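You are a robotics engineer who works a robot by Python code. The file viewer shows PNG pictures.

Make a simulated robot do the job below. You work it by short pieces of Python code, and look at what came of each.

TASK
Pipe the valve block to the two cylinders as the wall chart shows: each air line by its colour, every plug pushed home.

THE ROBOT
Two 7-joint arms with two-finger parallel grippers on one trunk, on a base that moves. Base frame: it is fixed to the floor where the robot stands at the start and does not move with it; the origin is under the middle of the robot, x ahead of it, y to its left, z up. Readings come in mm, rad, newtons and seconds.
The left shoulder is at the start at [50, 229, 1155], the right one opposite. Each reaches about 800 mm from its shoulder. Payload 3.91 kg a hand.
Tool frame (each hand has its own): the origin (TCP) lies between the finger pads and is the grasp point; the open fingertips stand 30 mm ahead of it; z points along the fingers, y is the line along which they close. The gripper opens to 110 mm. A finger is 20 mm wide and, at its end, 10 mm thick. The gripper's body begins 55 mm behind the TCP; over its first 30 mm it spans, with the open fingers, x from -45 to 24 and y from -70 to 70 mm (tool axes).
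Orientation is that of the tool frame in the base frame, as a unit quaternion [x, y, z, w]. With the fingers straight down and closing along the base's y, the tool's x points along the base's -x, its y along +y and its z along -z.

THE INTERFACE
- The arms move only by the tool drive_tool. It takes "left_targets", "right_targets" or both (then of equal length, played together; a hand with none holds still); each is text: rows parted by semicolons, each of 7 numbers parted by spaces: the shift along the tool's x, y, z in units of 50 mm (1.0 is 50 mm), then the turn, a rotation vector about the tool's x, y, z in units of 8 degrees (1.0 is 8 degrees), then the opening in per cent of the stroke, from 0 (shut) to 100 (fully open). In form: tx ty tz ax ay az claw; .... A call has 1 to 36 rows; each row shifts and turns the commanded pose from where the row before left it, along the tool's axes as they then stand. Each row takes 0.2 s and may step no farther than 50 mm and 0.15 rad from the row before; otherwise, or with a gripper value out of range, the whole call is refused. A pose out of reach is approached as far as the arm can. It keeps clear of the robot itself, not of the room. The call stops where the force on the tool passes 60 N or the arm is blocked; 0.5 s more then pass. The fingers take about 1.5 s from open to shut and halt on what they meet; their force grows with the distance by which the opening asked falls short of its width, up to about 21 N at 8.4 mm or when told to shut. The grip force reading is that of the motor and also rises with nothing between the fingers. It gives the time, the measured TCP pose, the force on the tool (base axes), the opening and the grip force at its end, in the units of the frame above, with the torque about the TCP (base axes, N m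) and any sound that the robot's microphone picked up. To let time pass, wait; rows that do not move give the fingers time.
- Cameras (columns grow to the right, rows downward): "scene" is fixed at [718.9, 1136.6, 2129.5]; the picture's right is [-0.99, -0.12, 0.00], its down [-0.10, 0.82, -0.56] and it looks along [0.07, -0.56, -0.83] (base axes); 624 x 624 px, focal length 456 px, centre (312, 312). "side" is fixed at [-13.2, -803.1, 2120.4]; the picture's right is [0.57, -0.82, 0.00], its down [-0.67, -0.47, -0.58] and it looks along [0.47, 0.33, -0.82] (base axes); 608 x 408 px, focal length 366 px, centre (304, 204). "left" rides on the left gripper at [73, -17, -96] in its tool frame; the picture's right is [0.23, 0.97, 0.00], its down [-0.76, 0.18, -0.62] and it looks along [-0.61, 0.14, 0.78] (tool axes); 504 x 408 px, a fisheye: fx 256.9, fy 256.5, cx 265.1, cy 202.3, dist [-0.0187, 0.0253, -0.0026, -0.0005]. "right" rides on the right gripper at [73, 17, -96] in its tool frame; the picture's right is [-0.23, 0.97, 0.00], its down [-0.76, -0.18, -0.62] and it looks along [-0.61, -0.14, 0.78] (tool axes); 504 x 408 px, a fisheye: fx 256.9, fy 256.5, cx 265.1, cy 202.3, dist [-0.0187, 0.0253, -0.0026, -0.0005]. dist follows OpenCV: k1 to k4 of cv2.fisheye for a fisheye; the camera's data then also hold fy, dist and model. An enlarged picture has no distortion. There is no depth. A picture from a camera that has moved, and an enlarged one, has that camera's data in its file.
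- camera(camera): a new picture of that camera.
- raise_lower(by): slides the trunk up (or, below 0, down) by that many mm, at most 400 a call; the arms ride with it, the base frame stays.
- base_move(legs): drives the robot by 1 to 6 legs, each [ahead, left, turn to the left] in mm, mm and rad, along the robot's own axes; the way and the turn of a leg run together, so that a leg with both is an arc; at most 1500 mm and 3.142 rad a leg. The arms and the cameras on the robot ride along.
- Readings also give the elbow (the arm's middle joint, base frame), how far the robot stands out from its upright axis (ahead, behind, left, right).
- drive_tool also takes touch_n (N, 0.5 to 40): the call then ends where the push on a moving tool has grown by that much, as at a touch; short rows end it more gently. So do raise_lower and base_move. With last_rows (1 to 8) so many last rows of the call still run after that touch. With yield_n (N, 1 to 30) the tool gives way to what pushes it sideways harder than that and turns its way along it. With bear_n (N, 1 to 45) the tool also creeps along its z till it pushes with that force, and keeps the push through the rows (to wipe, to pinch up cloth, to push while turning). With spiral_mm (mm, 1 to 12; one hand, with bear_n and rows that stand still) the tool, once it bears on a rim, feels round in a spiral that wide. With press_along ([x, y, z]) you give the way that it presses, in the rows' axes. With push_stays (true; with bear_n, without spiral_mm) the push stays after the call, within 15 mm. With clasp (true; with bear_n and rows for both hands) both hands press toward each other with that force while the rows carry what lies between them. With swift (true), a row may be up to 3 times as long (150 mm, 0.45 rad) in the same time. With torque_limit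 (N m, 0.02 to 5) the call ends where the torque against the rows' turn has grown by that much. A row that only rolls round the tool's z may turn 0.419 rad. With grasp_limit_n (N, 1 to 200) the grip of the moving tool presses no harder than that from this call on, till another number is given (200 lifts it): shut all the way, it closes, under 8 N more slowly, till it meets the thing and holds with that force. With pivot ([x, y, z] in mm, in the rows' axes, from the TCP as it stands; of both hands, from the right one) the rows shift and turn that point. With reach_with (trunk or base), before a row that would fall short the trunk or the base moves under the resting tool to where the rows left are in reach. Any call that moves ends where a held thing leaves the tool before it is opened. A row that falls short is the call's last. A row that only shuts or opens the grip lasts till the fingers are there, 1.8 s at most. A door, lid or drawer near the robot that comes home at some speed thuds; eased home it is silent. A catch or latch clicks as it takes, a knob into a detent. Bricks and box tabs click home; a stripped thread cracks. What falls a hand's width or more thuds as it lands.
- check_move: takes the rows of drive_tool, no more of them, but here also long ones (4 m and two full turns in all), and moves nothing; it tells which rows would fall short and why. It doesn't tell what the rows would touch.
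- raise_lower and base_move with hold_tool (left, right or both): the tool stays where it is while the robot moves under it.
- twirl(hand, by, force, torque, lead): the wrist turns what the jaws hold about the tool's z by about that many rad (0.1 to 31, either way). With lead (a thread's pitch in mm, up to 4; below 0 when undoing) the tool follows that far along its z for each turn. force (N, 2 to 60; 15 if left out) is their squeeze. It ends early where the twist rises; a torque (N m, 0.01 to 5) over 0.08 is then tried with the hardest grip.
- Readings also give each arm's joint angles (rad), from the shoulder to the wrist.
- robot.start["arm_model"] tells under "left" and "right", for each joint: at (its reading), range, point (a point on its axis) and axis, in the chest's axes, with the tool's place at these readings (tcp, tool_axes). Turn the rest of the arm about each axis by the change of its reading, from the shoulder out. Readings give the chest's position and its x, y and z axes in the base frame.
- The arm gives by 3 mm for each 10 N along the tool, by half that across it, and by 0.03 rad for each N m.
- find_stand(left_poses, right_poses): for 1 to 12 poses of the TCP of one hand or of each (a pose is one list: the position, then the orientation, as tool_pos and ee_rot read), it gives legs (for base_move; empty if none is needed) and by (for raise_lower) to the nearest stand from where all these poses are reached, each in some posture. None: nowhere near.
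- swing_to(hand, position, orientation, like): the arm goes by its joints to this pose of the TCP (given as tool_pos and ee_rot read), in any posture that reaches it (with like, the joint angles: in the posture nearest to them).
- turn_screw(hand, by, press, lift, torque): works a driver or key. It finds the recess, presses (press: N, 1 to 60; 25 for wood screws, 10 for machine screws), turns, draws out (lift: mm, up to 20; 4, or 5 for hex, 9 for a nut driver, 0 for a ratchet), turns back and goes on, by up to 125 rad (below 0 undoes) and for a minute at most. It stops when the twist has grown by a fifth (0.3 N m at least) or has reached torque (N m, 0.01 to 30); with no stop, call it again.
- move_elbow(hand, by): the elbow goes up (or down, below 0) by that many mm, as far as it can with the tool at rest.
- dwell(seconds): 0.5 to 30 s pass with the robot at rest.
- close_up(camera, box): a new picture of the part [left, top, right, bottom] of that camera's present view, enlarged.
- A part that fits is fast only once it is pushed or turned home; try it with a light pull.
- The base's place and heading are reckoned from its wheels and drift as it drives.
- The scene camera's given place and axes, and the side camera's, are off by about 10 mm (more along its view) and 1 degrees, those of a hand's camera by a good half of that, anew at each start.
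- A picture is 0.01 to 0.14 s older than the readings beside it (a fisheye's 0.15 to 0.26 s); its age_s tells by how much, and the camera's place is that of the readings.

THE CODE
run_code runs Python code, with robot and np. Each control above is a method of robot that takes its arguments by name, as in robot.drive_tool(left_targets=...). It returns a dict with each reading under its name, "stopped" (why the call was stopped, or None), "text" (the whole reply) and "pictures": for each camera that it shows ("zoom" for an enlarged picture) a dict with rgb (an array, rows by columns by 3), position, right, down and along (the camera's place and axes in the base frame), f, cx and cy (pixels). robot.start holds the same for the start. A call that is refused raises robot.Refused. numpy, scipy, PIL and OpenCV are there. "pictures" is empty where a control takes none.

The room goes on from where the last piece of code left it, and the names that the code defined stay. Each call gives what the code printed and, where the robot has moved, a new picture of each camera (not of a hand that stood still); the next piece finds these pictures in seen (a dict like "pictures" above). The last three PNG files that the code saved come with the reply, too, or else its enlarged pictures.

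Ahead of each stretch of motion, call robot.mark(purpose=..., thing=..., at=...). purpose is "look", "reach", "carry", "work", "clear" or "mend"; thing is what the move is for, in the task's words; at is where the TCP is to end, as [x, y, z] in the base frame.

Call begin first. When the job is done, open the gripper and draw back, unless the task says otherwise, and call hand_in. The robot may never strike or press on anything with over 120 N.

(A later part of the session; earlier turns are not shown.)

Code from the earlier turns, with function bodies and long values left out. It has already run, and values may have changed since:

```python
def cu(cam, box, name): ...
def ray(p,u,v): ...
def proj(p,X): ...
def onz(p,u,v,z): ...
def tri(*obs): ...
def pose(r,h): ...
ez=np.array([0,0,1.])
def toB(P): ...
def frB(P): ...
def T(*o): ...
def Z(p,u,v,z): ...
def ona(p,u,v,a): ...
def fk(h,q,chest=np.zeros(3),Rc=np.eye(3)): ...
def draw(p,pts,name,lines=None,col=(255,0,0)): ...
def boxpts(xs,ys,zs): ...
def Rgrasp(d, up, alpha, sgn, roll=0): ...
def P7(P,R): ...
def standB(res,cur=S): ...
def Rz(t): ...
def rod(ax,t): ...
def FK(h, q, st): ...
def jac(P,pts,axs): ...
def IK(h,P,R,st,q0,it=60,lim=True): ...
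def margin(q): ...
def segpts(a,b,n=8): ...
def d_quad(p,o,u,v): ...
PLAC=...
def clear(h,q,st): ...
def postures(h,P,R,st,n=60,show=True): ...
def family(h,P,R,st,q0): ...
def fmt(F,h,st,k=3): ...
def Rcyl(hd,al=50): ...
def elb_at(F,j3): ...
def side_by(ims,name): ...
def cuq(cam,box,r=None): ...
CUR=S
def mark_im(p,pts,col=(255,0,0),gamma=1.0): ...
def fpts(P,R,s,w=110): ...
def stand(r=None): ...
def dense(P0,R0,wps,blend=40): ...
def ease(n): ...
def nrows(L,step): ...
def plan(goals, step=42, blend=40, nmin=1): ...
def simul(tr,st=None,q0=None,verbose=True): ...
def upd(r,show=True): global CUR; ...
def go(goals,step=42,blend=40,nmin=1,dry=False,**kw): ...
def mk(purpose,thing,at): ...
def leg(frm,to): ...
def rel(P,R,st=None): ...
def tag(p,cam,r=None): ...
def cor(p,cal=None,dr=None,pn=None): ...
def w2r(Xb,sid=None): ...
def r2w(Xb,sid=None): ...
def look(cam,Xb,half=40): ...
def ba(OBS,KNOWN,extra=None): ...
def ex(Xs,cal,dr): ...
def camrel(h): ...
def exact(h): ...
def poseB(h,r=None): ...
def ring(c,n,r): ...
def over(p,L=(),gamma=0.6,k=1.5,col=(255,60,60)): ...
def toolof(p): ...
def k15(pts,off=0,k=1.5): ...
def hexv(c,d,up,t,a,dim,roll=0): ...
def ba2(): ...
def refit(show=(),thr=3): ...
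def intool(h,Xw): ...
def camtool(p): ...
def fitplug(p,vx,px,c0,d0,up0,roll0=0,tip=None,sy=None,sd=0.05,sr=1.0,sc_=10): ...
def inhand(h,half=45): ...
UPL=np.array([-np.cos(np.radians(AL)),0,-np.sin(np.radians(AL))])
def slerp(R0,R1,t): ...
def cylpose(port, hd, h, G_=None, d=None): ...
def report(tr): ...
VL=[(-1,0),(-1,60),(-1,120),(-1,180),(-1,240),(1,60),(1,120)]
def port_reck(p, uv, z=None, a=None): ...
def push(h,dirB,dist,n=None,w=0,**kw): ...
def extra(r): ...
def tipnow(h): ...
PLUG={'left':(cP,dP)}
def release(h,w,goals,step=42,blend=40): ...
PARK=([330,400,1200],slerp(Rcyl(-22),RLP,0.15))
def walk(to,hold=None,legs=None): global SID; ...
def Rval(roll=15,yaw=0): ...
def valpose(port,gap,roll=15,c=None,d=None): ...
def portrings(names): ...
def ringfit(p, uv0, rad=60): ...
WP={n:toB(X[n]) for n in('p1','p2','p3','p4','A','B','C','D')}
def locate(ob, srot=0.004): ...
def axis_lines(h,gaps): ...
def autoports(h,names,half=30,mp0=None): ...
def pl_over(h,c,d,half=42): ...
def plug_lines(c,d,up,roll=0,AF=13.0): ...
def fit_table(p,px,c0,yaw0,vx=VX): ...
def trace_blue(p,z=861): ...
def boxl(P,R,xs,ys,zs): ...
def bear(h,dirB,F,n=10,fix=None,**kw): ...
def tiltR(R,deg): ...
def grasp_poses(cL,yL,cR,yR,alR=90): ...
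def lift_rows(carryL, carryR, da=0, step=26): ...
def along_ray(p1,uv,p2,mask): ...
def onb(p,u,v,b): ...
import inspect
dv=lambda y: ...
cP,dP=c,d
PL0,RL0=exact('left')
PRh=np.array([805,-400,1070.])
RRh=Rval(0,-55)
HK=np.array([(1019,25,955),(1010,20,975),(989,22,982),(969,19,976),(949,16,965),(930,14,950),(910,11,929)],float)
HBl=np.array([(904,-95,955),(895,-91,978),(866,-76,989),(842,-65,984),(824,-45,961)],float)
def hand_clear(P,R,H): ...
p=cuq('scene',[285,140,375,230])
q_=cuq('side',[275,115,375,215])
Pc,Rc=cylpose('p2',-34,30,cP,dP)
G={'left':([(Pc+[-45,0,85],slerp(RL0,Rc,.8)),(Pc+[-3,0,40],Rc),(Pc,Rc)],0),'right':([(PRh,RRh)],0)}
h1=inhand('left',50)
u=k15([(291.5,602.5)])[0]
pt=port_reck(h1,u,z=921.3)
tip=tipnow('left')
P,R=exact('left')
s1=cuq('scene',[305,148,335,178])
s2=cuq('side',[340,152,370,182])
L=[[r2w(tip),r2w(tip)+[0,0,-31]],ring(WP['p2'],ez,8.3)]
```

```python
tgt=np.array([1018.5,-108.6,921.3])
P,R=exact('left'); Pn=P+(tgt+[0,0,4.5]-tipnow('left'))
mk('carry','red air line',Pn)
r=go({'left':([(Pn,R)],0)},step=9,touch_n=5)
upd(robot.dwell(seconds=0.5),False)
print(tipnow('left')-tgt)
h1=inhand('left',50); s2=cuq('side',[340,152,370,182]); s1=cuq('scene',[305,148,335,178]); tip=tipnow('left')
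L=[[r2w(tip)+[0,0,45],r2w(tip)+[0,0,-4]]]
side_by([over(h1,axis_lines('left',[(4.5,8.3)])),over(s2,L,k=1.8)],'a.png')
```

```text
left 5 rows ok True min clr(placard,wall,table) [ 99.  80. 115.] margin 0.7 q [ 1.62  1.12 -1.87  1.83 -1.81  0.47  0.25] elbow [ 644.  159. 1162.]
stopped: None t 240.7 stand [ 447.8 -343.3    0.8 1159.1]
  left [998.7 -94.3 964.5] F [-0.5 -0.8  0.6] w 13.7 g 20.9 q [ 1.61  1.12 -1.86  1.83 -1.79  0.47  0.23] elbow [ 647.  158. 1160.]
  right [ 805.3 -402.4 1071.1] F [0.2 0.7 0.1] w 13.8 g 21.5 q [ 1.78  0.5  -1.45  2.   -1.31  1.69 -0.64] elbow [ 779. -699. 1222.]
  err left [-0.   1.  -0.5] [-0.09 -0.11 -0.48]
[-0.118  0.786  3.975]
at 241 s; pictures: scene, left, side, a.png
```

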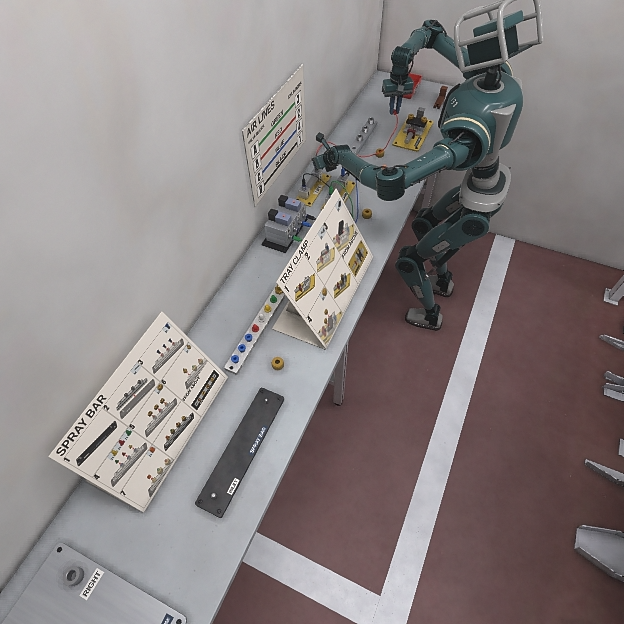

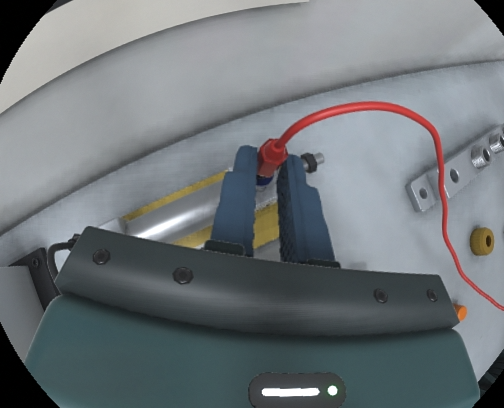

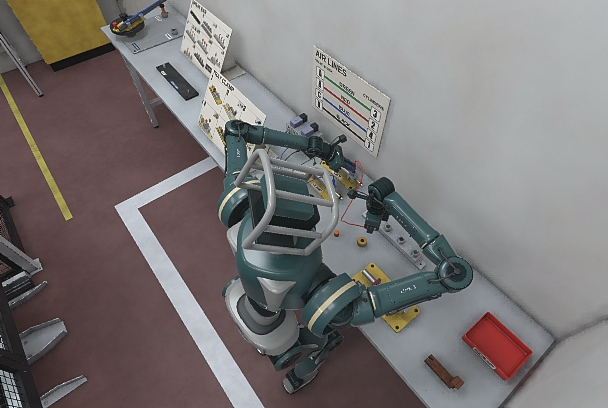

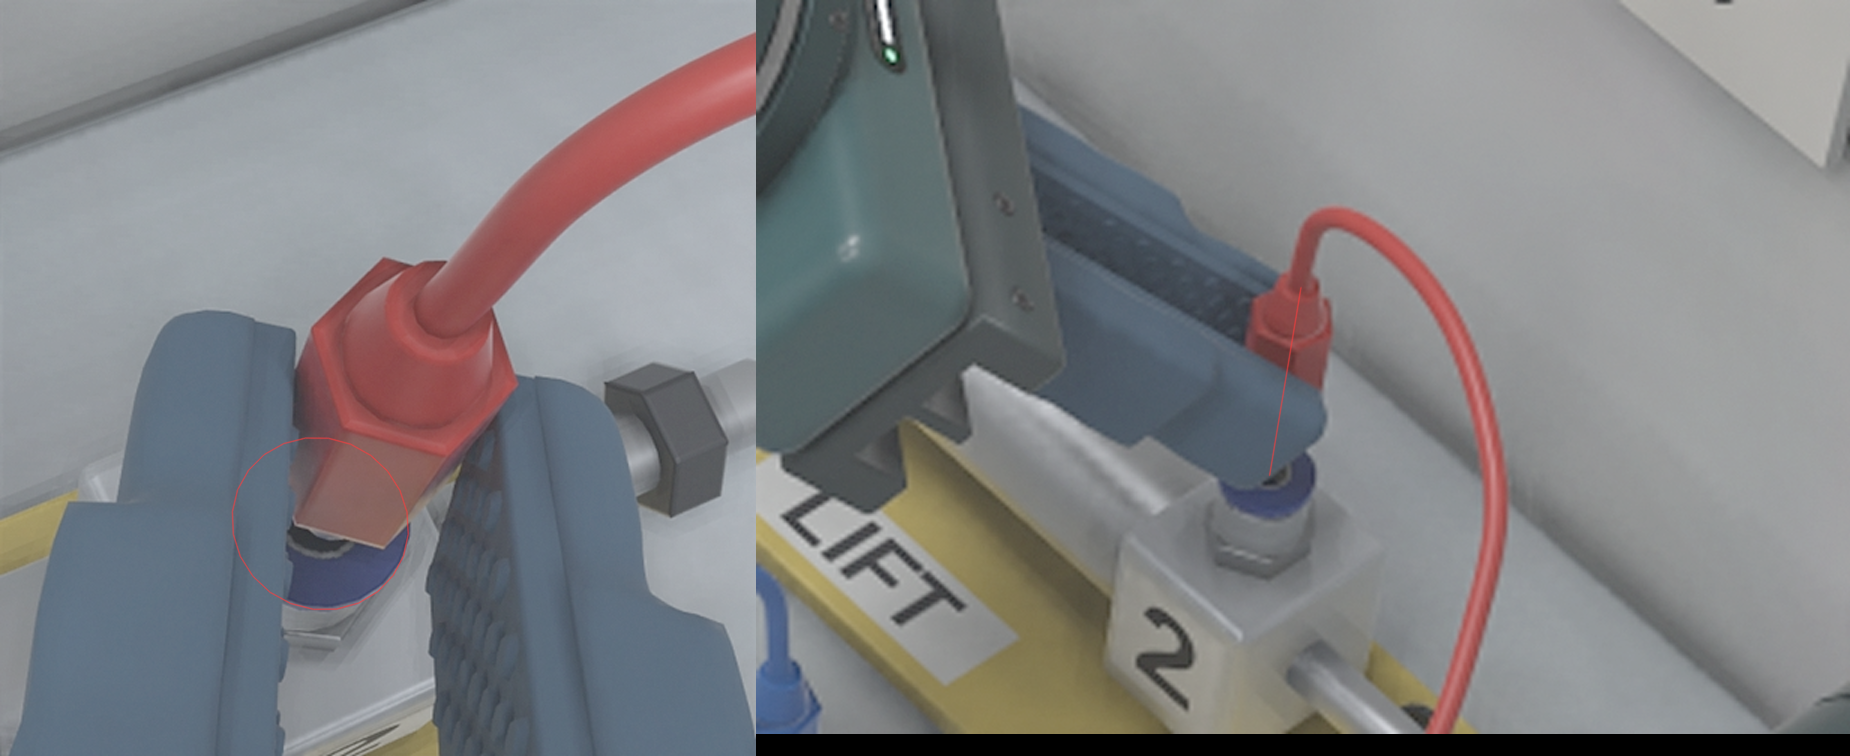

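```python
mk('work','red air line plug into cylinder port 2',exact('left')[0]-[0,0,18])
r=bear('left',[0,0,-1],18,n=10,fix=[0,-0.3,0])
print(tipnow('left')-tgt)
h1=inhand('left',50); s2=cuq('side',[340,152,370,182]); side_by([over(h1),over(s2,k=1.8)],'a.png')
```

```text
stopped: None | moved [  0.2   0.  -18.2] turn [-0.3 -1.4  0.1] F [-2.1  3.1 17.7] w 13.7
  >> heard: snap
[  1.058   0.625 -13.63 ]
at 243 s; pictures: scene, left, side, a.png
```

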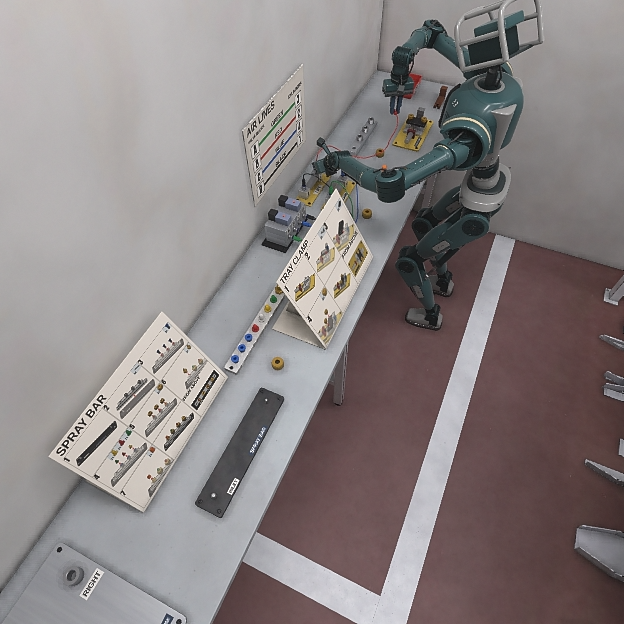

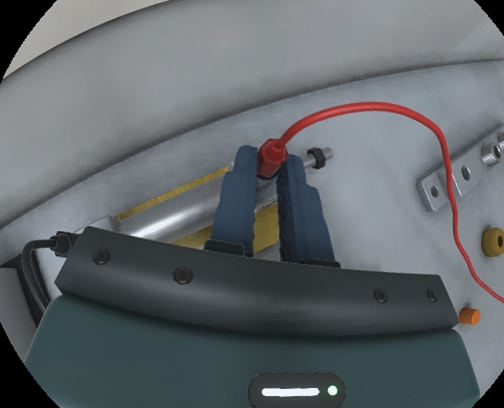

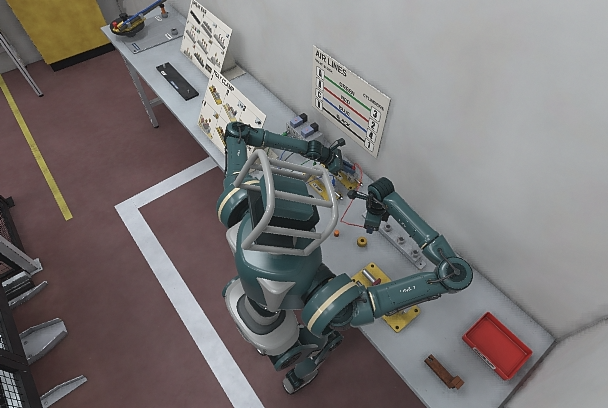

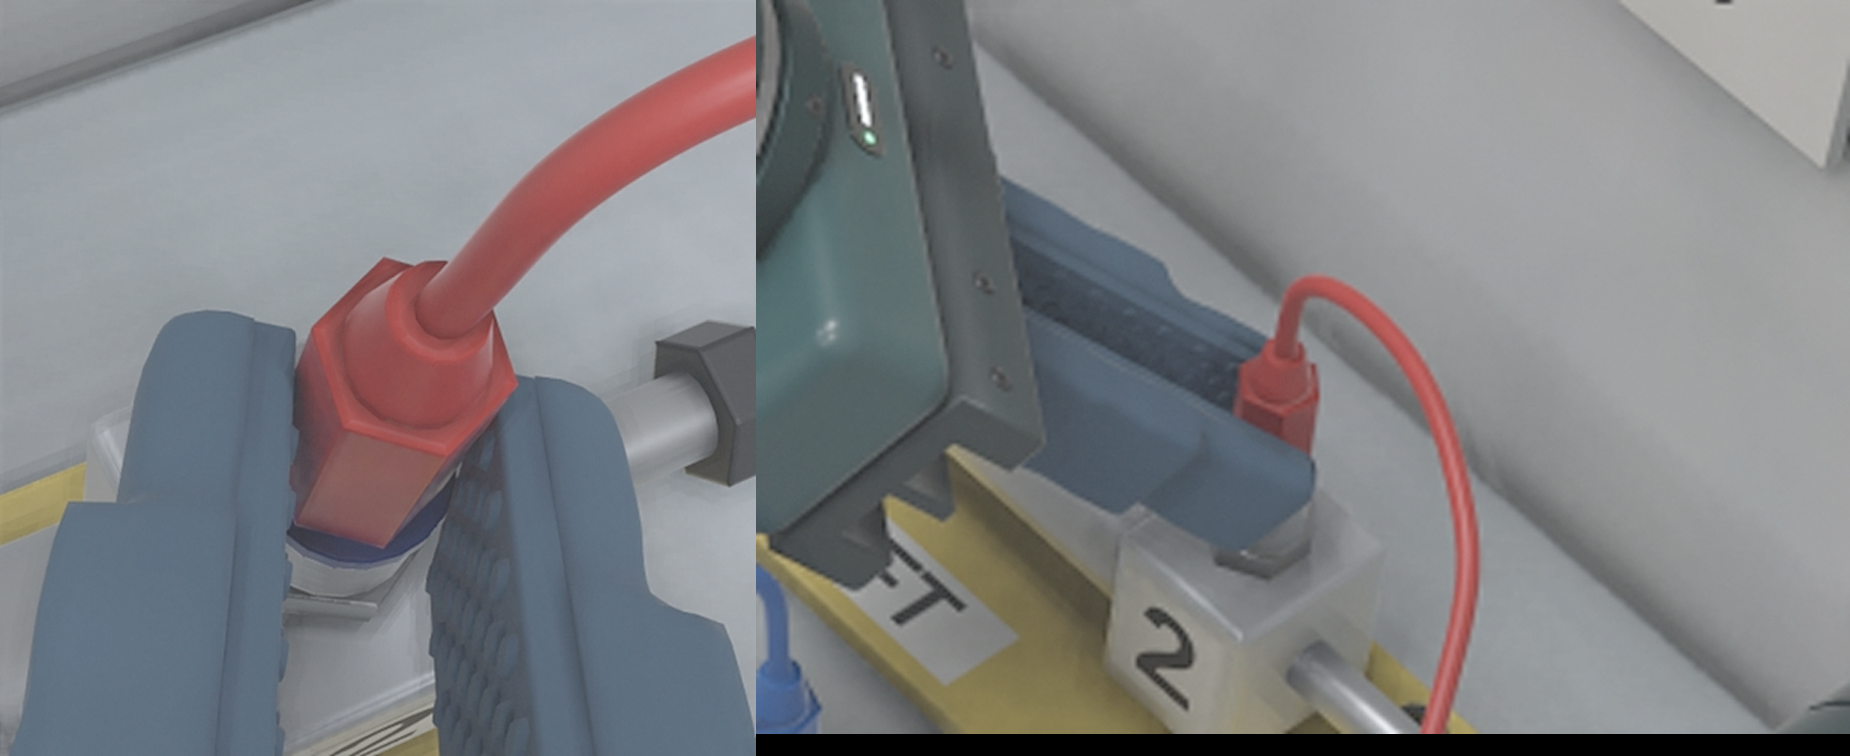

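```python
mk('work','red air line plug in cylinder port 2 (light pull)',exact('left')[0]+[0,0,2])
r=push('left',[0,0,1],17,n=8,touch_n=23)
print(tipnow('left')-tgt)
h1=inhand('left',50); s2=cuq('side',[340,152,370,182]); side_by([over(h1),over(s2,k=1.8)],'a.png')
```

```text
stopped: None | moved [ 1.1 -0.6  0.3] F [ 3.6 -1.1 -6.7] w 13.7
[  1.056   0.319 -14.042]
at 245 s; pictures: scene, side, a.png
```

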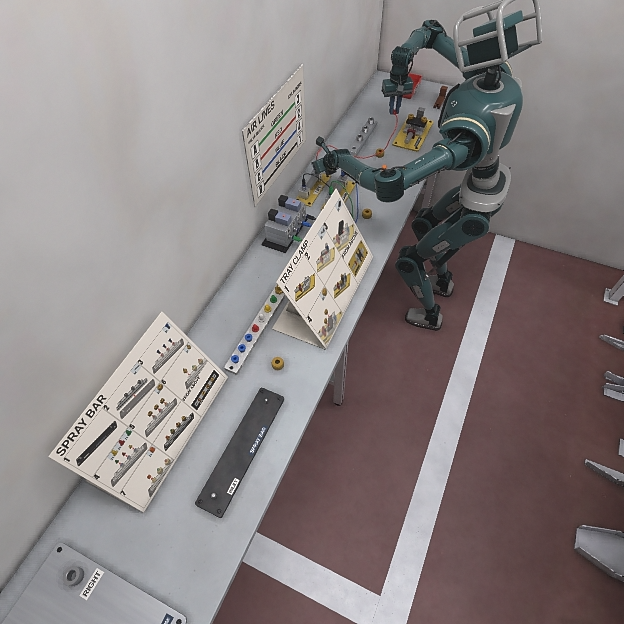

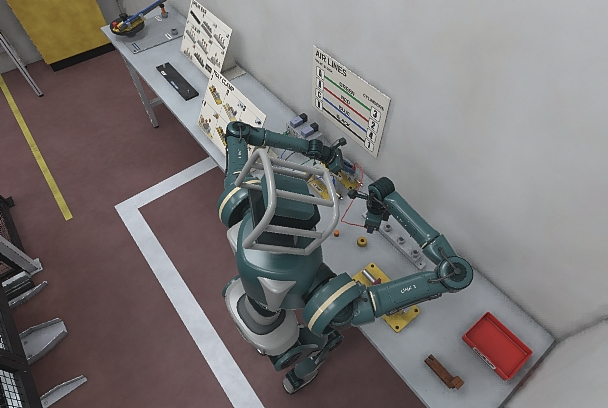

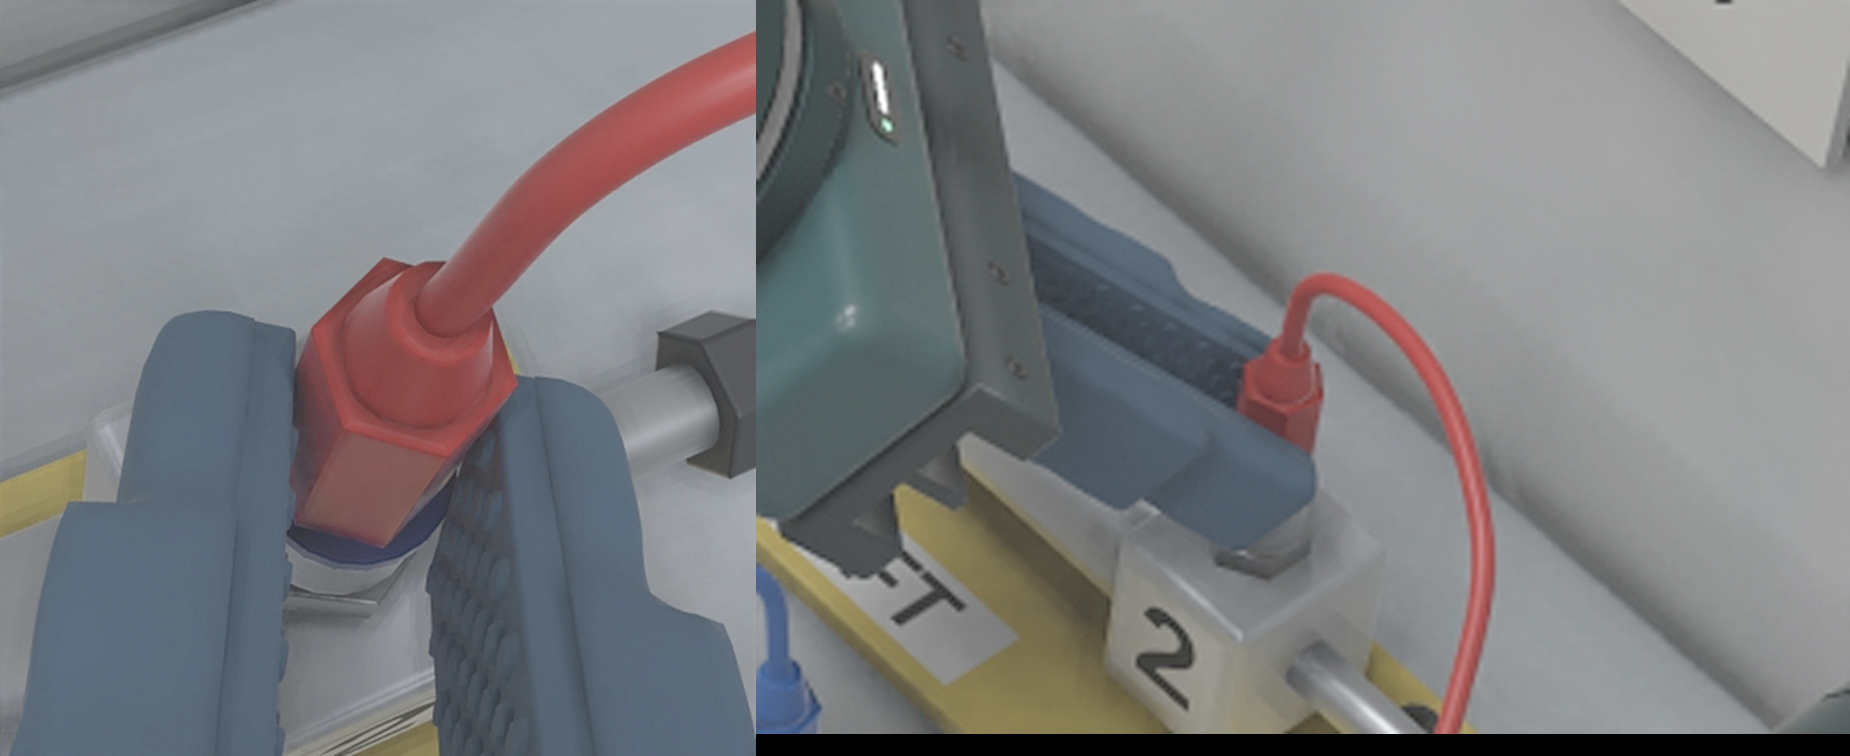

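```python
P,R=exact('left'); PK=rel(*PARK)
G={'left':([(P+R@[0,0,-42]+[0,0,8],R),(P+[-95,55,135],slerp(R,PK[1],.3)),PK],27)}
rows,tr=plan(G,38,25); simul(tr); print(robot.check_move(**rows)['text'])
HG=np.array([(903.5,25,955),(895,28,982),(870,38,988),(845,55,965)],float)
print([min(min(hand_clear(r2w(p),r_,H)) for H in(HK,HBl,HG)) for p,r_ in tr['left']])
for b0 in(60,90,120):
    for h in('left',):
        q=IK(h,*PK,stand(),simul(tr,verbose=False)['left'])[0]
        print(b0,np.min([clear(h,q,(445,b,0,1158)) for b in np.linspace(-343,b0,15)],0))
```

```text
left 12 rows ok True min clr(placard,wall,table) [ 96.  88. 108.] margin 0.37 q [ 2.18  1.74 -1.36  2.12 -1.26  1.63 -0.09] elbow [ 463.  195. 1145.]
every row is in reach
[11.4, 17.9, 35.8, 53.4, 66.3, 81.6, 100.4, 115.4, 138.2, 165.8, 189.8, 202.2]
60 [127. 292. 231.]
90 [127. 292. 231.]
120 [127. 292. 231.]
at 245 s; pictures: scene, side
```

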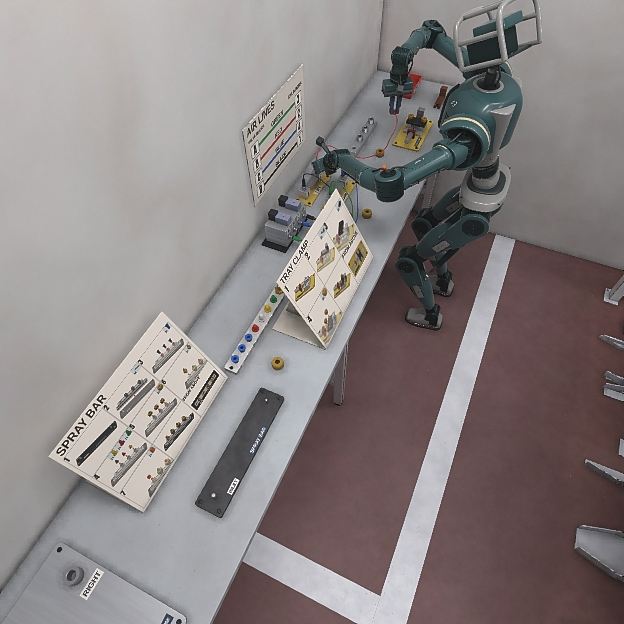

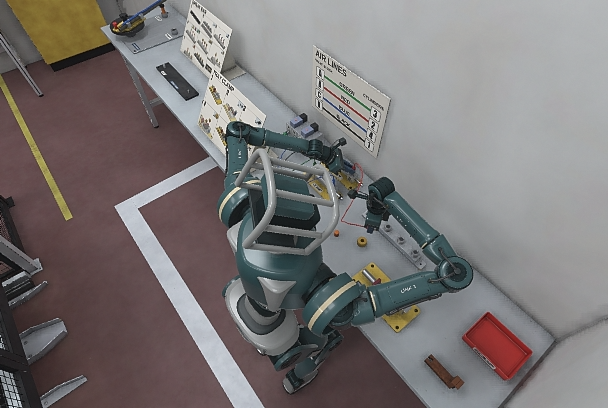

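```python
mk('clear','red air line plug in cylinder port 2',PK[0])
r=release('left',23,G,step=38,blend=25)
p=cuq('scene',[290,130,410,250]); q_=cuq('side',[290,130,400,240]); side_by([over(p,k=1.3),over(q_,k=1.9)],'a.png')
```

```text
left 12 rows ok True min clr(placard,wall,table) [ 96.  88. 108.] margin 0.37 q [ 2.18  1.74 -1.36  2.12 -1.26  1.63 -0.09] elbow [ 463.  195. 1145.]
stopped: None t 249.5 stand [ 447.2 -343.7    0.8 1155.8]
  left [ 771.2   62.4 1202.9] F [ 0.2  0.2 -0.8] w 30.0 g 0.1 q [ 2.09  1.73 -1.26  2.1  -1.24  1.63 -0.09] elbow [ 461.  196. 1144.]
  right [ 804.9 -402.1 1070.6] F [ 0.3  0.9 -0.2] w 13.8 g 20.6 q [ 1.79  0.5  -1.45  2.   -1.3   1.69 -0.64] elbow [ 778. -699. 1217.]
at 249 s; pictures: scene, left, side, a.png
```

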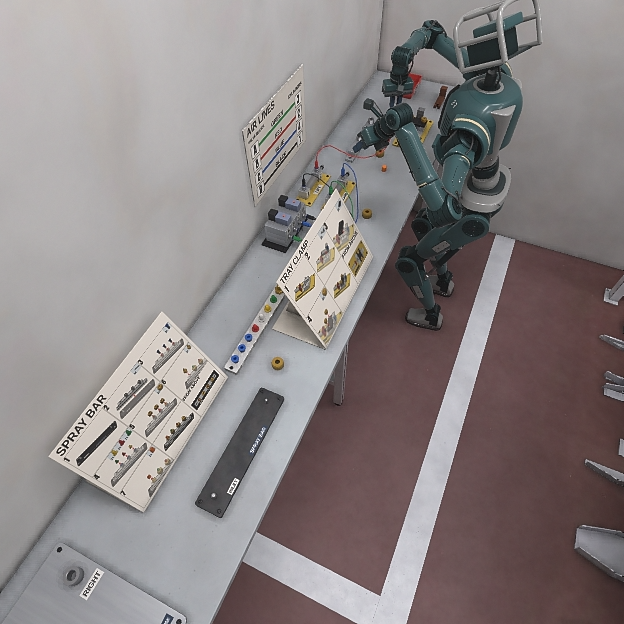

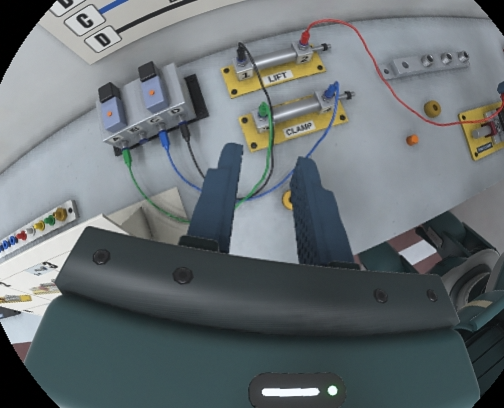

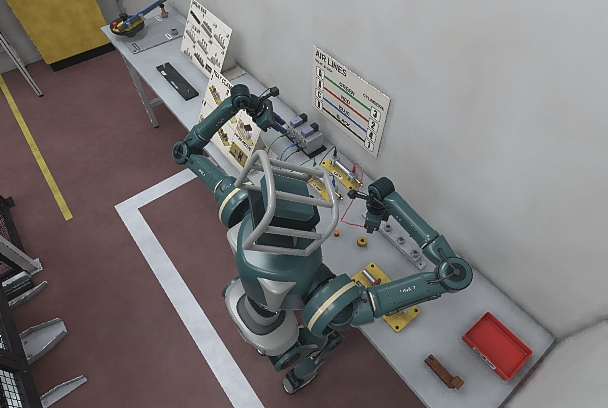

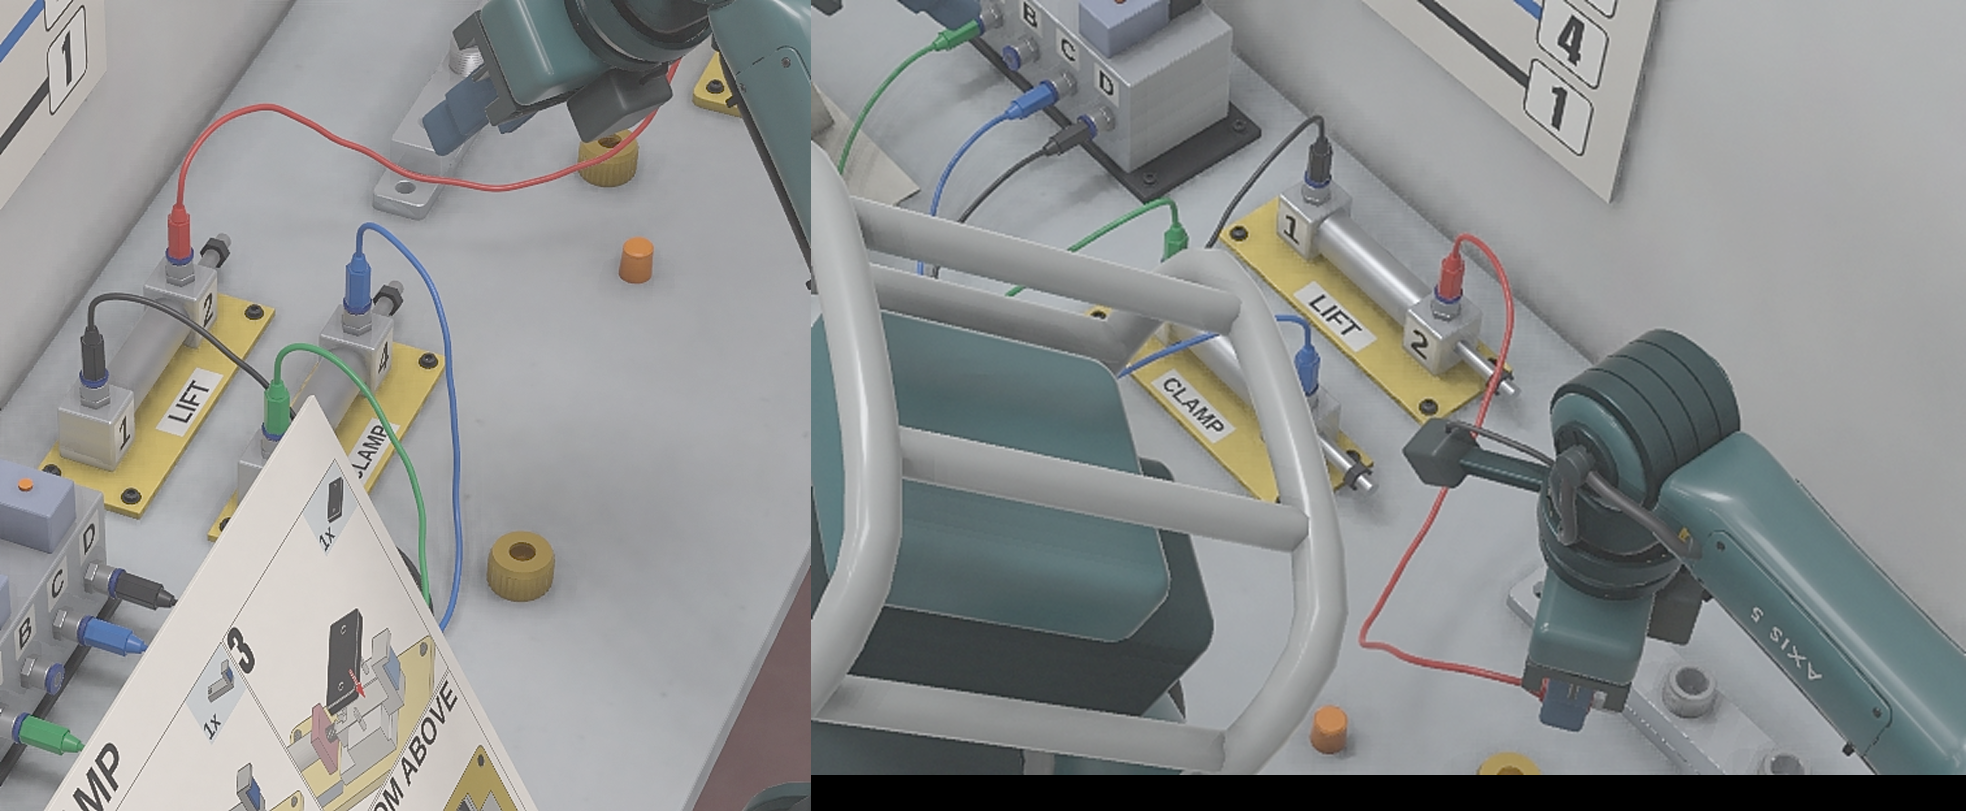

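```python
from scipy.optimize import minimize
def hose(A,dA,B,dB,L=505,Lg=65,N=36,t0=None):
    # A,B: cone ends; dA: direction leaving A; dB: direction leaving B
    ds=L/N
    if t0 is None:
        s=np.linspace(0,1,N); t0=(B-A)/np.linalg.norm(B-A)+np.outer(2*s-1,[0,0,.8])+np.outer(np.exp(-s*12),dA)*2-np.outer(np.exp((s-1)*12),dB)*2
    wt=(N-np.arange(N)-.5)*ds*ds/Lg**3*ds
    lam=np.zeros(3); x=t0.ravel()
    for it in range(6):
        def f(x):
            v=x.reshape(N,3); n=np.linalg.norm(v,axis=1)[:,None]; t=v/n; T_=np.vstack([dA,t,-dB]); k=np.r_[2,np.ones(N-1),2]
            E=(k*(1-(T_[1:]*T_[:-1]).sum(1))).sum()+(wt*t[:,2]).sum(); g=-(k[:-1,None]*T_[:-2]+k[1:,None]*T_[2:]); g[:,2]+=wt
            e=(A+ds*t.sum(0)-B)/ds; E+=lam@e+.5*e@e; g+=lam+e
            g=(g-t*(g*t).sum(1)[:,None])/n; return E,g.ravel()
        x=minimize(f,x,jac=True,method='L-BFGS-B',options={'maxiter':600}).x; t=x.reshape(N,3); t=t/np.linalg.norm(t,axis=1)[:,None]; x=t.ravel(); lam=lam+(A+ds*t.sum(0)-B)/ds
    return np.vstack([A,A+ds*np.cumsum(t,0)]),t,np.linalg.norm(lam)*Lg**3/ds**2/L
def rear(P,R):
    c,d=PLUG['right']; return r2w(P+R@(c-d*20.5)),-(R@d)
A2=WP['p2']+[0,0,32.3]; P,R=exact('right')
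pL=cuq('left',[280,0,500,220])
H=[hose(A2,ez,*rear(P,R),L=L_,Lg=Lg)[0] for L_,Lg in((505,55),(505,80))]
print([h[:,2].min().round() for h in H])
side_by([over(p,H,k=1.0,col=(0,255,255)),over(q_,H,k=1.5,col=(0,255,255)),over(pL,H,k=1.2,col=(0,255,255))],'a.png')
```

```text
[np.float64(865.0), np.float64(892.0)]
at 249 s; pictures: none, as the robot has not moved
```

```python
import os; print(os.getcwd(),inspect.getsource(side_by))
side_by([over(p,H,k=1.2,col=(0,255,255)),over(pL,H,k=1.5,col=(0,255,255))],'b.png')
side_by([over(q_,H,k=1.8,col=(0,255,255))],'c.png')
```

```text
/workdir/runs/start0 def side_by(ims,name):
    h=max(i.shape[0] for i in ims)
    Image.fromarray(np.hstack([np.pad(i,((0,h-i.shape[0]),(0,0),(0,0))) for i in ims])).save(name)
at 249 s; pictures: b.png, c.png
```

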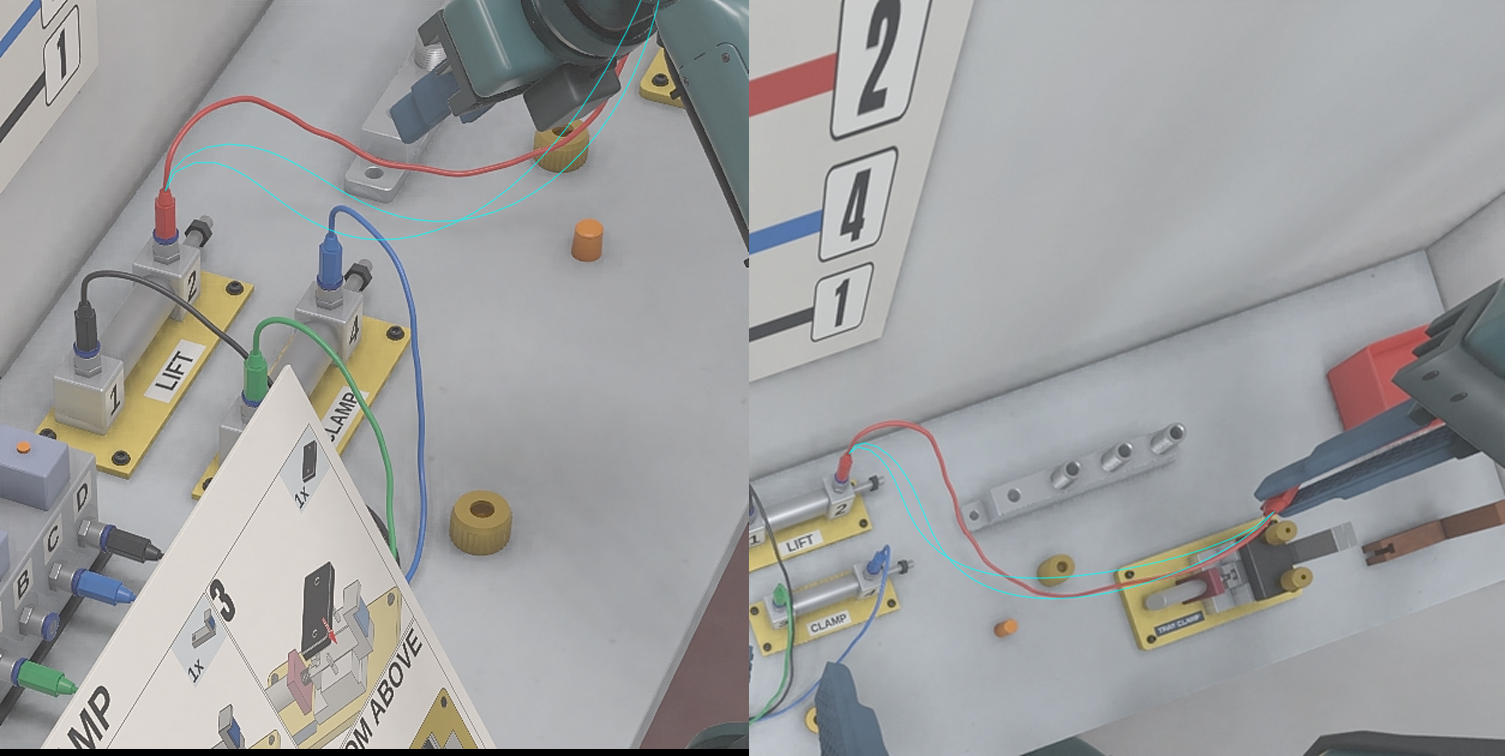

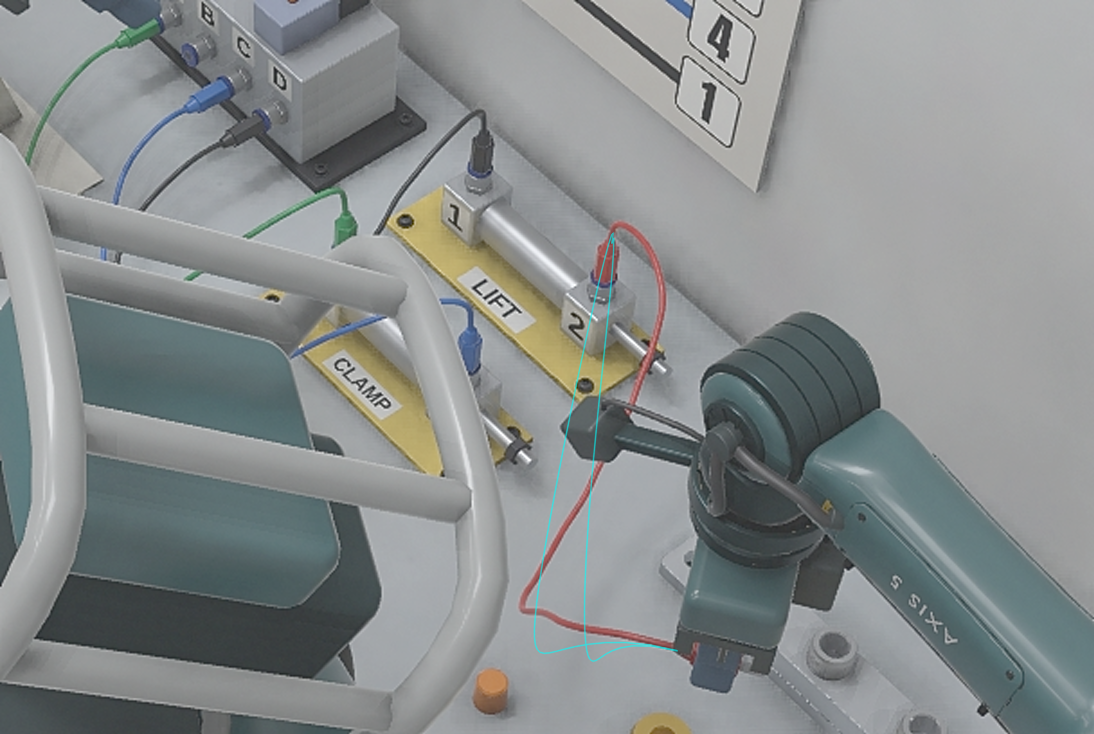

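```python
def dens(H,n=8): return np.concatenate([np.linspace(H[i],H[i+1],n) for i in range(len(H)-1)])
OB=np.vstack([dens(HK),dens(HBl),dens(HG),dens(np.array([(904,-95,921),(904,-95,955)],float)),dens(np.array([(903.5,25,921),(903.5,25,955)],float)),dens(np.array([(1019,25,921),(1019,25,955)],float))])
def hose_run(trk,Lg=100,every=2,L=505):
    t=None; out=[]; Hs=[]
    for p_,r_ in trk[::every]+[trk[-1]]:
        B,dB=rear(p_,r_); H,t,ten=hose(A2,ez,B,dB,L=L,Lg=Lg,t0=t); Hd=dens(H,3)
        out.append((int(np.linalg.norm(B-A2)),int(np.linalg.norm(Hd[:,None]-OB[None],axis=2).min()),int(H[:,2].min()),round(ten,1))); Hs.append(H)
    return out,Hs
cV,dV=PLUG['right']; Pv,Rv=valpose('B',15,15,cV,dV); print(Pv,Rv)
P0,R0=exact('right'); q0=np.array(CUR['right_joint angles'])
def armwalk(stv,P0=P0,R0=R0):
    q=q0.copy(); s0=np.array(stand()); mm=9
    for t in np.linspace(0,1,15):
        q,ok=IK('right',P0,R0,tuple(s0*(1-t)+np.array(stv)*t),q); mm=min(mm,margin(q) if ok else -1)
    return q,mm
def arc(tilt,zt,at_=815):
    return [([795,-300,1190],tiltR(Rval(0,-35),tilt*.6)),([at_,-105,zt],tiltR(Rval(0,0),tilt)),([850,70,zt-70],tiltR(Rval(5,15),tilt*.6)),([888,160,1085],Rval(10,18)),(Pv+[-6,-14,50],slerp(Rval(15,15),Rv,.6)),(Pv,Rv)]
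for stv in[(440,60,0,1156),(440,110,0,1156)]:
    q,mm=armwalk(stv); print(stv,'walk margin',round(mm,2),q.round(2))
    for tilt,zt in((0,1230),(25,1260),(40,1290)):
        at,L=dense(P0,R0,arc(tilt,zt),50); trk=[at(min(t*L,L)) for t in ease(nrows(L,34))]
        print(' tilt',tilt,zt,end=' '); simul({'right':trk},stv,{'right':q})
        if stv[1]==60: print('   ',hose_run(trk,every=3)[0])
```

```text
[899.518 221.787 928.538] [[-0.998 -0.004  0.057]
 [ 0.011  0.966  0.259]
 [-0.056  0.259 -0.964]]
(440, 60, 0, 1156) walk margin 0.12 [ 1.74  1.5  -1.41  1.82 -1.47  1.88 -1.84]
 tilt 0 1230 right 27 rows ok False min clr(placard,wall,table) [ 14. 140. 110.] margin 0.0 q [ 1.68 -0.15 -1.87  1.19 -1.33  1.05 -1.84] elbow [ 792. -103. 1183.]
    [(366, 37, 938, np.float64(0.4)), (361, 34, 953, np.float64(0.4)), (352, 29, 953, np.float64(0.5)), (336, 22, 953, np.float64(0.5)), (322, 6, 953, np.float64(0.4)), (311, 3, 953, np.float64(0.4)), (313, 29, 949, np.float64(0.4)), (327, 44, 918, np.float64(0.4)), (353, 17, 880, np.float64(0.4)), (367, 8, 864, np.float64(0.4))]
 tilt 25 1260 right 28 rows ok True min clr(placard,wall,table) [ 14. 140. 110.] margin 0.02 q [ 1.47 -0.12 -1.58  1.19 -1.66  1.27 -1.82] elbow [ 794. -112. 1124.]
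    [(366, 37, 937, np.float64(0.4)), (357, 34, 953, np.float64(0.4)), (349, 29, 953, np.float64(0.4)), (341, 21, 953, np.float64(0.4)), (335, 7, 953, np.float64(0.4)), (322, 10, 953, np.float64(0.4)), (320, 31, 953, np.float64(0.4)), (322, 44, 929, np.float64(0.4)), (343, 26, 892, np.float64(0.4)), (367, 8, 864, np.float64(0.4)), (367, 8, 864, np.float64(0.4))]
 tilt 40 1290 right 29 rows ok True min clr(placard,wall,table) [ 14. 140. 110.] margin 0.09 q [ 1.47 -0.12 -1.58  1.19 -1.66  1.27 -1.82] elbow [ 794. -112. 1124.]
    [(366, 37, 936, np.float64(0.4)), (355, 34, 953, np.float64(0.4)), (351, 31, 953, np.float64(0.4)), (349, 24, 953, np.float64(0.4)), (356, 18, 953, np.float64(0.4)), (340, 18, 953, np.float64(0.4)), (333, 37, 953, np.float64(0.4)), (322, 41, 941, np.float64(0.4)), (333, 36, 906, np.float64(0.4)), (362, 10, 869, np.float64(0.4)), (367, 8, 864, np.float64(0.4))]
(440, 110, 0, 1156) walk margin 0.11 [ 1.74  1.53 -1.41  1.68 -1.52  1.89 -2.02]
 tilt 0 1230 right 27 rows ok False min clr(placard,wall,table) [ 14. 140. 110.] margin 0.0 q [ 1.81 -0.04 -2.04  1.38 -1.19  0.9  -1.86] elbow [ 792.  -90. 1222.]
 tilt 25 1260 right 28 rows ok True min clr(placard,wall,table) [ 14. 140. 110.] margin 0.0 q [ 1.46  0.05 -1.57  1.38 -1.67  1.28 -1.81] elbow [ 799. -114. 1121.]
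 tilt 40 1290 right 29 rows ok True min clr(placard,wall,table) [ 14. 140. 110.] margin 0.1 q [ 1.46  0.05 -1.57  1.38 -1.67  1.28 -1.81] elbow [ 799. -114. 1121.]
at 249 s; pictures: none, as the robot has not moved
```

```python
PLAC0=[tuple(v.copy() for v in Q) for Q in PLAC]
def setplac():
    global PLAC
    PLAC=[(w2r(o),w2r(o+u)-w2r(o),w2r(o+v)-w2r(o)) for o,u,v in PLAC0]
setplac()
def parts(h,q,st):
    P,R,pts,axs=FK(h,q,st); D={}
    D['fore']=[(p,r) for p,r in zip(segpts(pts[3],pts[5],12),np.linspace(52,38,12))]
    D['wrist']=[(pts[5]+axs[5]*s,40) for s in(-15,15)]+[(P+R@[0,0,z],38) for z in(-160,-130,-110)]
    D['body']=[(P+R@[x,y,z],8) for x in(-17,17) for y in(-43,43) for z in(-62,-98)]
    D['cam']=[(P+R@[80,(-19 if h=='left' else 19),-104],22)]
    return {k:int(min(d_quad(p,*Q)-r for p,r in v for Q in PLAC)) for k,v in D.items()}
def arc2(tilt,zt,gap=15,roll=15):
    Pv,Rv=valpose('B',gap,roll,cV,dV)
    return [([785,-335,1200],tiltR(Rval(0,-35),tilt*.65)),([800,-115,zt],tiltR(Rval(0,0),tilt)),([850,60,zt-50],tiltR(Rval(5,15),tilt*.75)),([900,150,1100],tiltR(Rval(12,20),tilt*.15)),(Pv+[-1,-14,52],slerp(Rval(roll,20),Rv,.6)),(Pv,Rv)]
for stv in[(440,80,0,1156),(440,120,0,1156)]:
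    q,mm=armwalk(stv); print(stv,'walk margin',round(mm,2))
    for tilt,zt in((45,1320),(55,1350)):
        at,L=dense(P0,R0,arc2(tilt,zt),50); trk=[at(min(t*L,L)) for t in ease(nrows(L,36))]
        print(' tilt',tilt,zt,end=' '); simul({'right':trk},stv,{'right':q})
        if stv[1]==80: print('   ',[o[:3] for o in hose_run(trk,every=3)[0]])
        if tilt==45:
            qq=q.copy()
            for i,(p_,r_) in enumerate(trk):
                qq,ok=IK('right',p_,r_,stv,qq)
                if i%3==0 or i>len(trk)-7: print('     ',p_.round(),qq.round(2),parts('right',qq,stv))
```

```text
(440, 80, 0, 1156) walk margin 0.12
 tilt 45 1320 right 31 rows ok True min clr(placard,wall,table) [ 10. 139. 110.] margin 0.07 q [ 1.46 -0.05 -1.56  1.27 -1.68  1.28 -1.81] elbow [ 797. -113. 1121.]
    [(369, 39, 936), (373, 47, 953), (379, 51, 953), (374, 41, 953), (388, 41, 953), (376, 28, 953), (364, 44, 953), (330, 41, 953), (315, 40, 928), (338, 28, 891), (367, 8, 864), (367, 8, 864)]
      [ 804. -397. 1080.] [ 1.76  1.53 -1.4   1.8  -1.49  1.89 -1.92] {'fore': 584, 'wrist': 568, 'body': 558, 'cam': 512}
      [ 794. -364. 1143.] [ 1.87  1.58 -1.28  1.98 -1.47  1.86 -1.96] {'fore': 569, 'wrist': 547, 'body': 527, 'cam': 498}
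      [ 787. -316. 1207.] [ 1.99  1.53 -1.16  2.1  -1.43  1.84 -1.99] {'fore': 552, 'wrist': 520, 'body': 492, 'cam': 480}
      [ 792. -228. 1258.] [ 2.09  1.25 -1.1   2.15 -1.42  1.9  -1.91] {'fore': 497, 'wrist': 457, 'body': 425, 'cam': 428}
      [ 799. -136. 1305.] [ 2.18  0.92 -1.1   2.09 -1.46  1.93 -1.91] {'fore': 453, 'wrist': 403, 'body': 368, 'cam': 382}
      [ 821.  -41. 1299.] [ 2.17  0.63 -1.16  1.97 -1.49  1.88 -1.91] {'fore': 388, 'wrist': 330, 'body': 294, 'cam': 317}
      [ 849.   50. 1264.] [ 2.1   0.37 -1.24  1.78 -1.52  1.8  -1.97] {'fore': 316, 'wrist': 250, 'body': 214, 'cam': 243}
      [ 875.  105. 1184.] [ 1.92  0.24 -1.31  1.62 -1.49  1.69 -2.04] {'fore': 235, 'wrist': 167, 'body': 131, 'cam': 166}
      [ 897.  152. 1094.] [ 1.73  0.11 -1.38  1.41 -1.46  1.59 -2.14] {'fore': 158, 'wrist': 96, 'body': 62, 'cam': 84}
      [ 899.  168. 1064.] [ 1.67  0.07 -1.4   1.37 -1.48  1.55 -2.12] {'fore': 132, 'wrist': 77, 'body': 51, 'cam': 55}
      [ 899.  183. 1032.] [ 1.62  0.04 -1.43  1.35 -1.51  1.49 -2.06] {'fore': 105, 'wrist': 62, 'body': 52, 'cam': 28}
      [ 899.  197. 1001.] [ 1.56  0.01 -1.47  1.32 -1.55  1.43 -2.  ] {'fore': 81, 'wrist': 56, 'body': 55, 'cam': 12}
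      [899. 210. 968.] [ 1.51 -0.02 -1.51  1.3  -1.6   1.36 -1.93] {'fore': 61, 'wrist': 46, 'body': 71, 'cam': 10}
      [899. 218. 942.] [ 1.47 -0.04 -1.54  1.28 -1.65  1.31 -1.86] {'fore': 50, 'wrist': 33, 'body': 85, 'cam': 19}
      [900. 222. 929.] [ 1.46 -0.05 -1.56  1.27 -1.68  1.28 -1.81] {'fore': 46, 'wrist': 30, 'body': 80, 'cam': 25}
 tilt 55 1350 right 33 rows ok True min clr(placard,wall,table) [ 10. 140. 110.] margin 0.11 q [ 1.45 -0.05 -1.56  1.27 -1.68  1.29 -1.81] elbow [ 796. -113. 1119.]
    [(368, 39, 935), (370, 46, 953), (379, 52, 953), (378, 46, 953), (396, 47, 953), (409, 51, 953), (392, 50, 953), (362, 41, 953), (323, 31, 952), (319, 45, 915), (351, 18, 880), (367, 8, 864)]
(440, 120, 0, 1156) walk margin 0.11
 tilt 45 1320 right 31 rows ok True min clr(placard,wall,table) [ 10. 139. 110.] margin 0.08 q [ 1.45  0.08 -1.55  1.41 -1.69  1.29 -1.81] elbow [ 798. -114. 1118.]
      [ 804. -397. 1080.] [ 1.76  1.55 -1.4   1.69 -1.53  1.89 -2.06] {'fore': 583, 'wrist': 567, 'body': 558, 'cam': 512}
      [ 794. -364. 1143.] [ 1.87  1.61 -1.28  1.88 -1.5   1.86 -2.11] {'fore': 569, 'wrist': 547, 'body': 527, 'cam': 498}
      [ 787. -316. 1207.] [ 1.98  1.59 -1.17  2.01 -1.45  1.84 -2.14] {'fore': 552, 'wrist': 520, 'body': 492, 'cam': 480}
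      [ 792. -228. 1258.] [ 2.07  1.35 -1.09  2.11 -1.44  1.89 -2.06] {'fore': 497, 'wrist': 457, 'body': 425, 'cam': 428}
      [ 799. -136. 1305.] [ 2.16  1.04 -1.07  2.09 -1.46  1.93 -2.03] {'fore': 453, 'wrist': 403, 'body': 368, 'cam': 382}
      [ 821.  -41. 1299.] [ 2.15  0.76 -1.14  2.01 -1.48  1.89 -2.  ] {'fore': 388, 'wrist': 330, 'body': 294, 'cam': 317}
      [ 849.   50. 1264.] [ 2.08  0.49 -1.22  1.85 -1.5   1.81 -2.02] {'fore': 316, 'wrist': 250, 'body': 214, 'cam': 243}
      [ 875.  105. 1184.] [ 1.91  0.36 -1.29  1.71 -1.47  1.71 -2.08] {'fore': 235, 'wrist': 167, 'body': 131, 'cam': 166}
      [ 897.  152. 1094.] [ 1.72  0.23 -1.37  1.52 -1.45  1.6  -2.15] {'fore': 158, 'wrist': 96, 'body': 62, 'cam': 84}
      [ 899.  168. 1064.] [ 1.66  0.2  -1.39  1.49 -1.47  1.56 -2.13] {'fore': 132, 'wrist': 77, 'body': 51, 'cam': 55}
      [ 899.  183. 1032.] [ 1.61  0.17 -1.43  1.47 -1.5   1.5  -2.07] {'fore': 105, 'wrist': 62, 'body': 52, 'cam': 28}
      [ 899.  197. 1001.] [ 1.56  0.14 -1.46  1.45 -1.55  1.43 -2.01] {'fore': 81, 'wrist': 56, 'body': 55, 'cam': 12}
      [899. 210. 968.] [ 1.5   0.11 -1.5   1.43 -1.6   1.37 -1.93] {'fore': 61, 'wrist': 46, 'body': 71, 'cam': 10}
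      [899. 218. 942.] [ 1.47  0.09 -1.53  1.42 -1.65  1.32 -1.85] {'fore': 50, 'wrist': 33, 'body': 85, 'cam': 19}
      [900. 222. 929.] [ 1.45  0.08 -1.55  1.41 -1.69  1.29 -1.81] {'fore': 46, 'wrist': 30, 'body': 80, 'cam': 25}
 tilt 55 1350 right 33 rows ok True min clr(placard,wall,table) [ 10. 140. 110.] margin 0.12 q [ 1.44  0.08 -1.55  1.41 -1.69  1.3  -1.81] elbow [ 798. -114. 1117.]
at 249 s; pictures: none, as the robot has not moved
```

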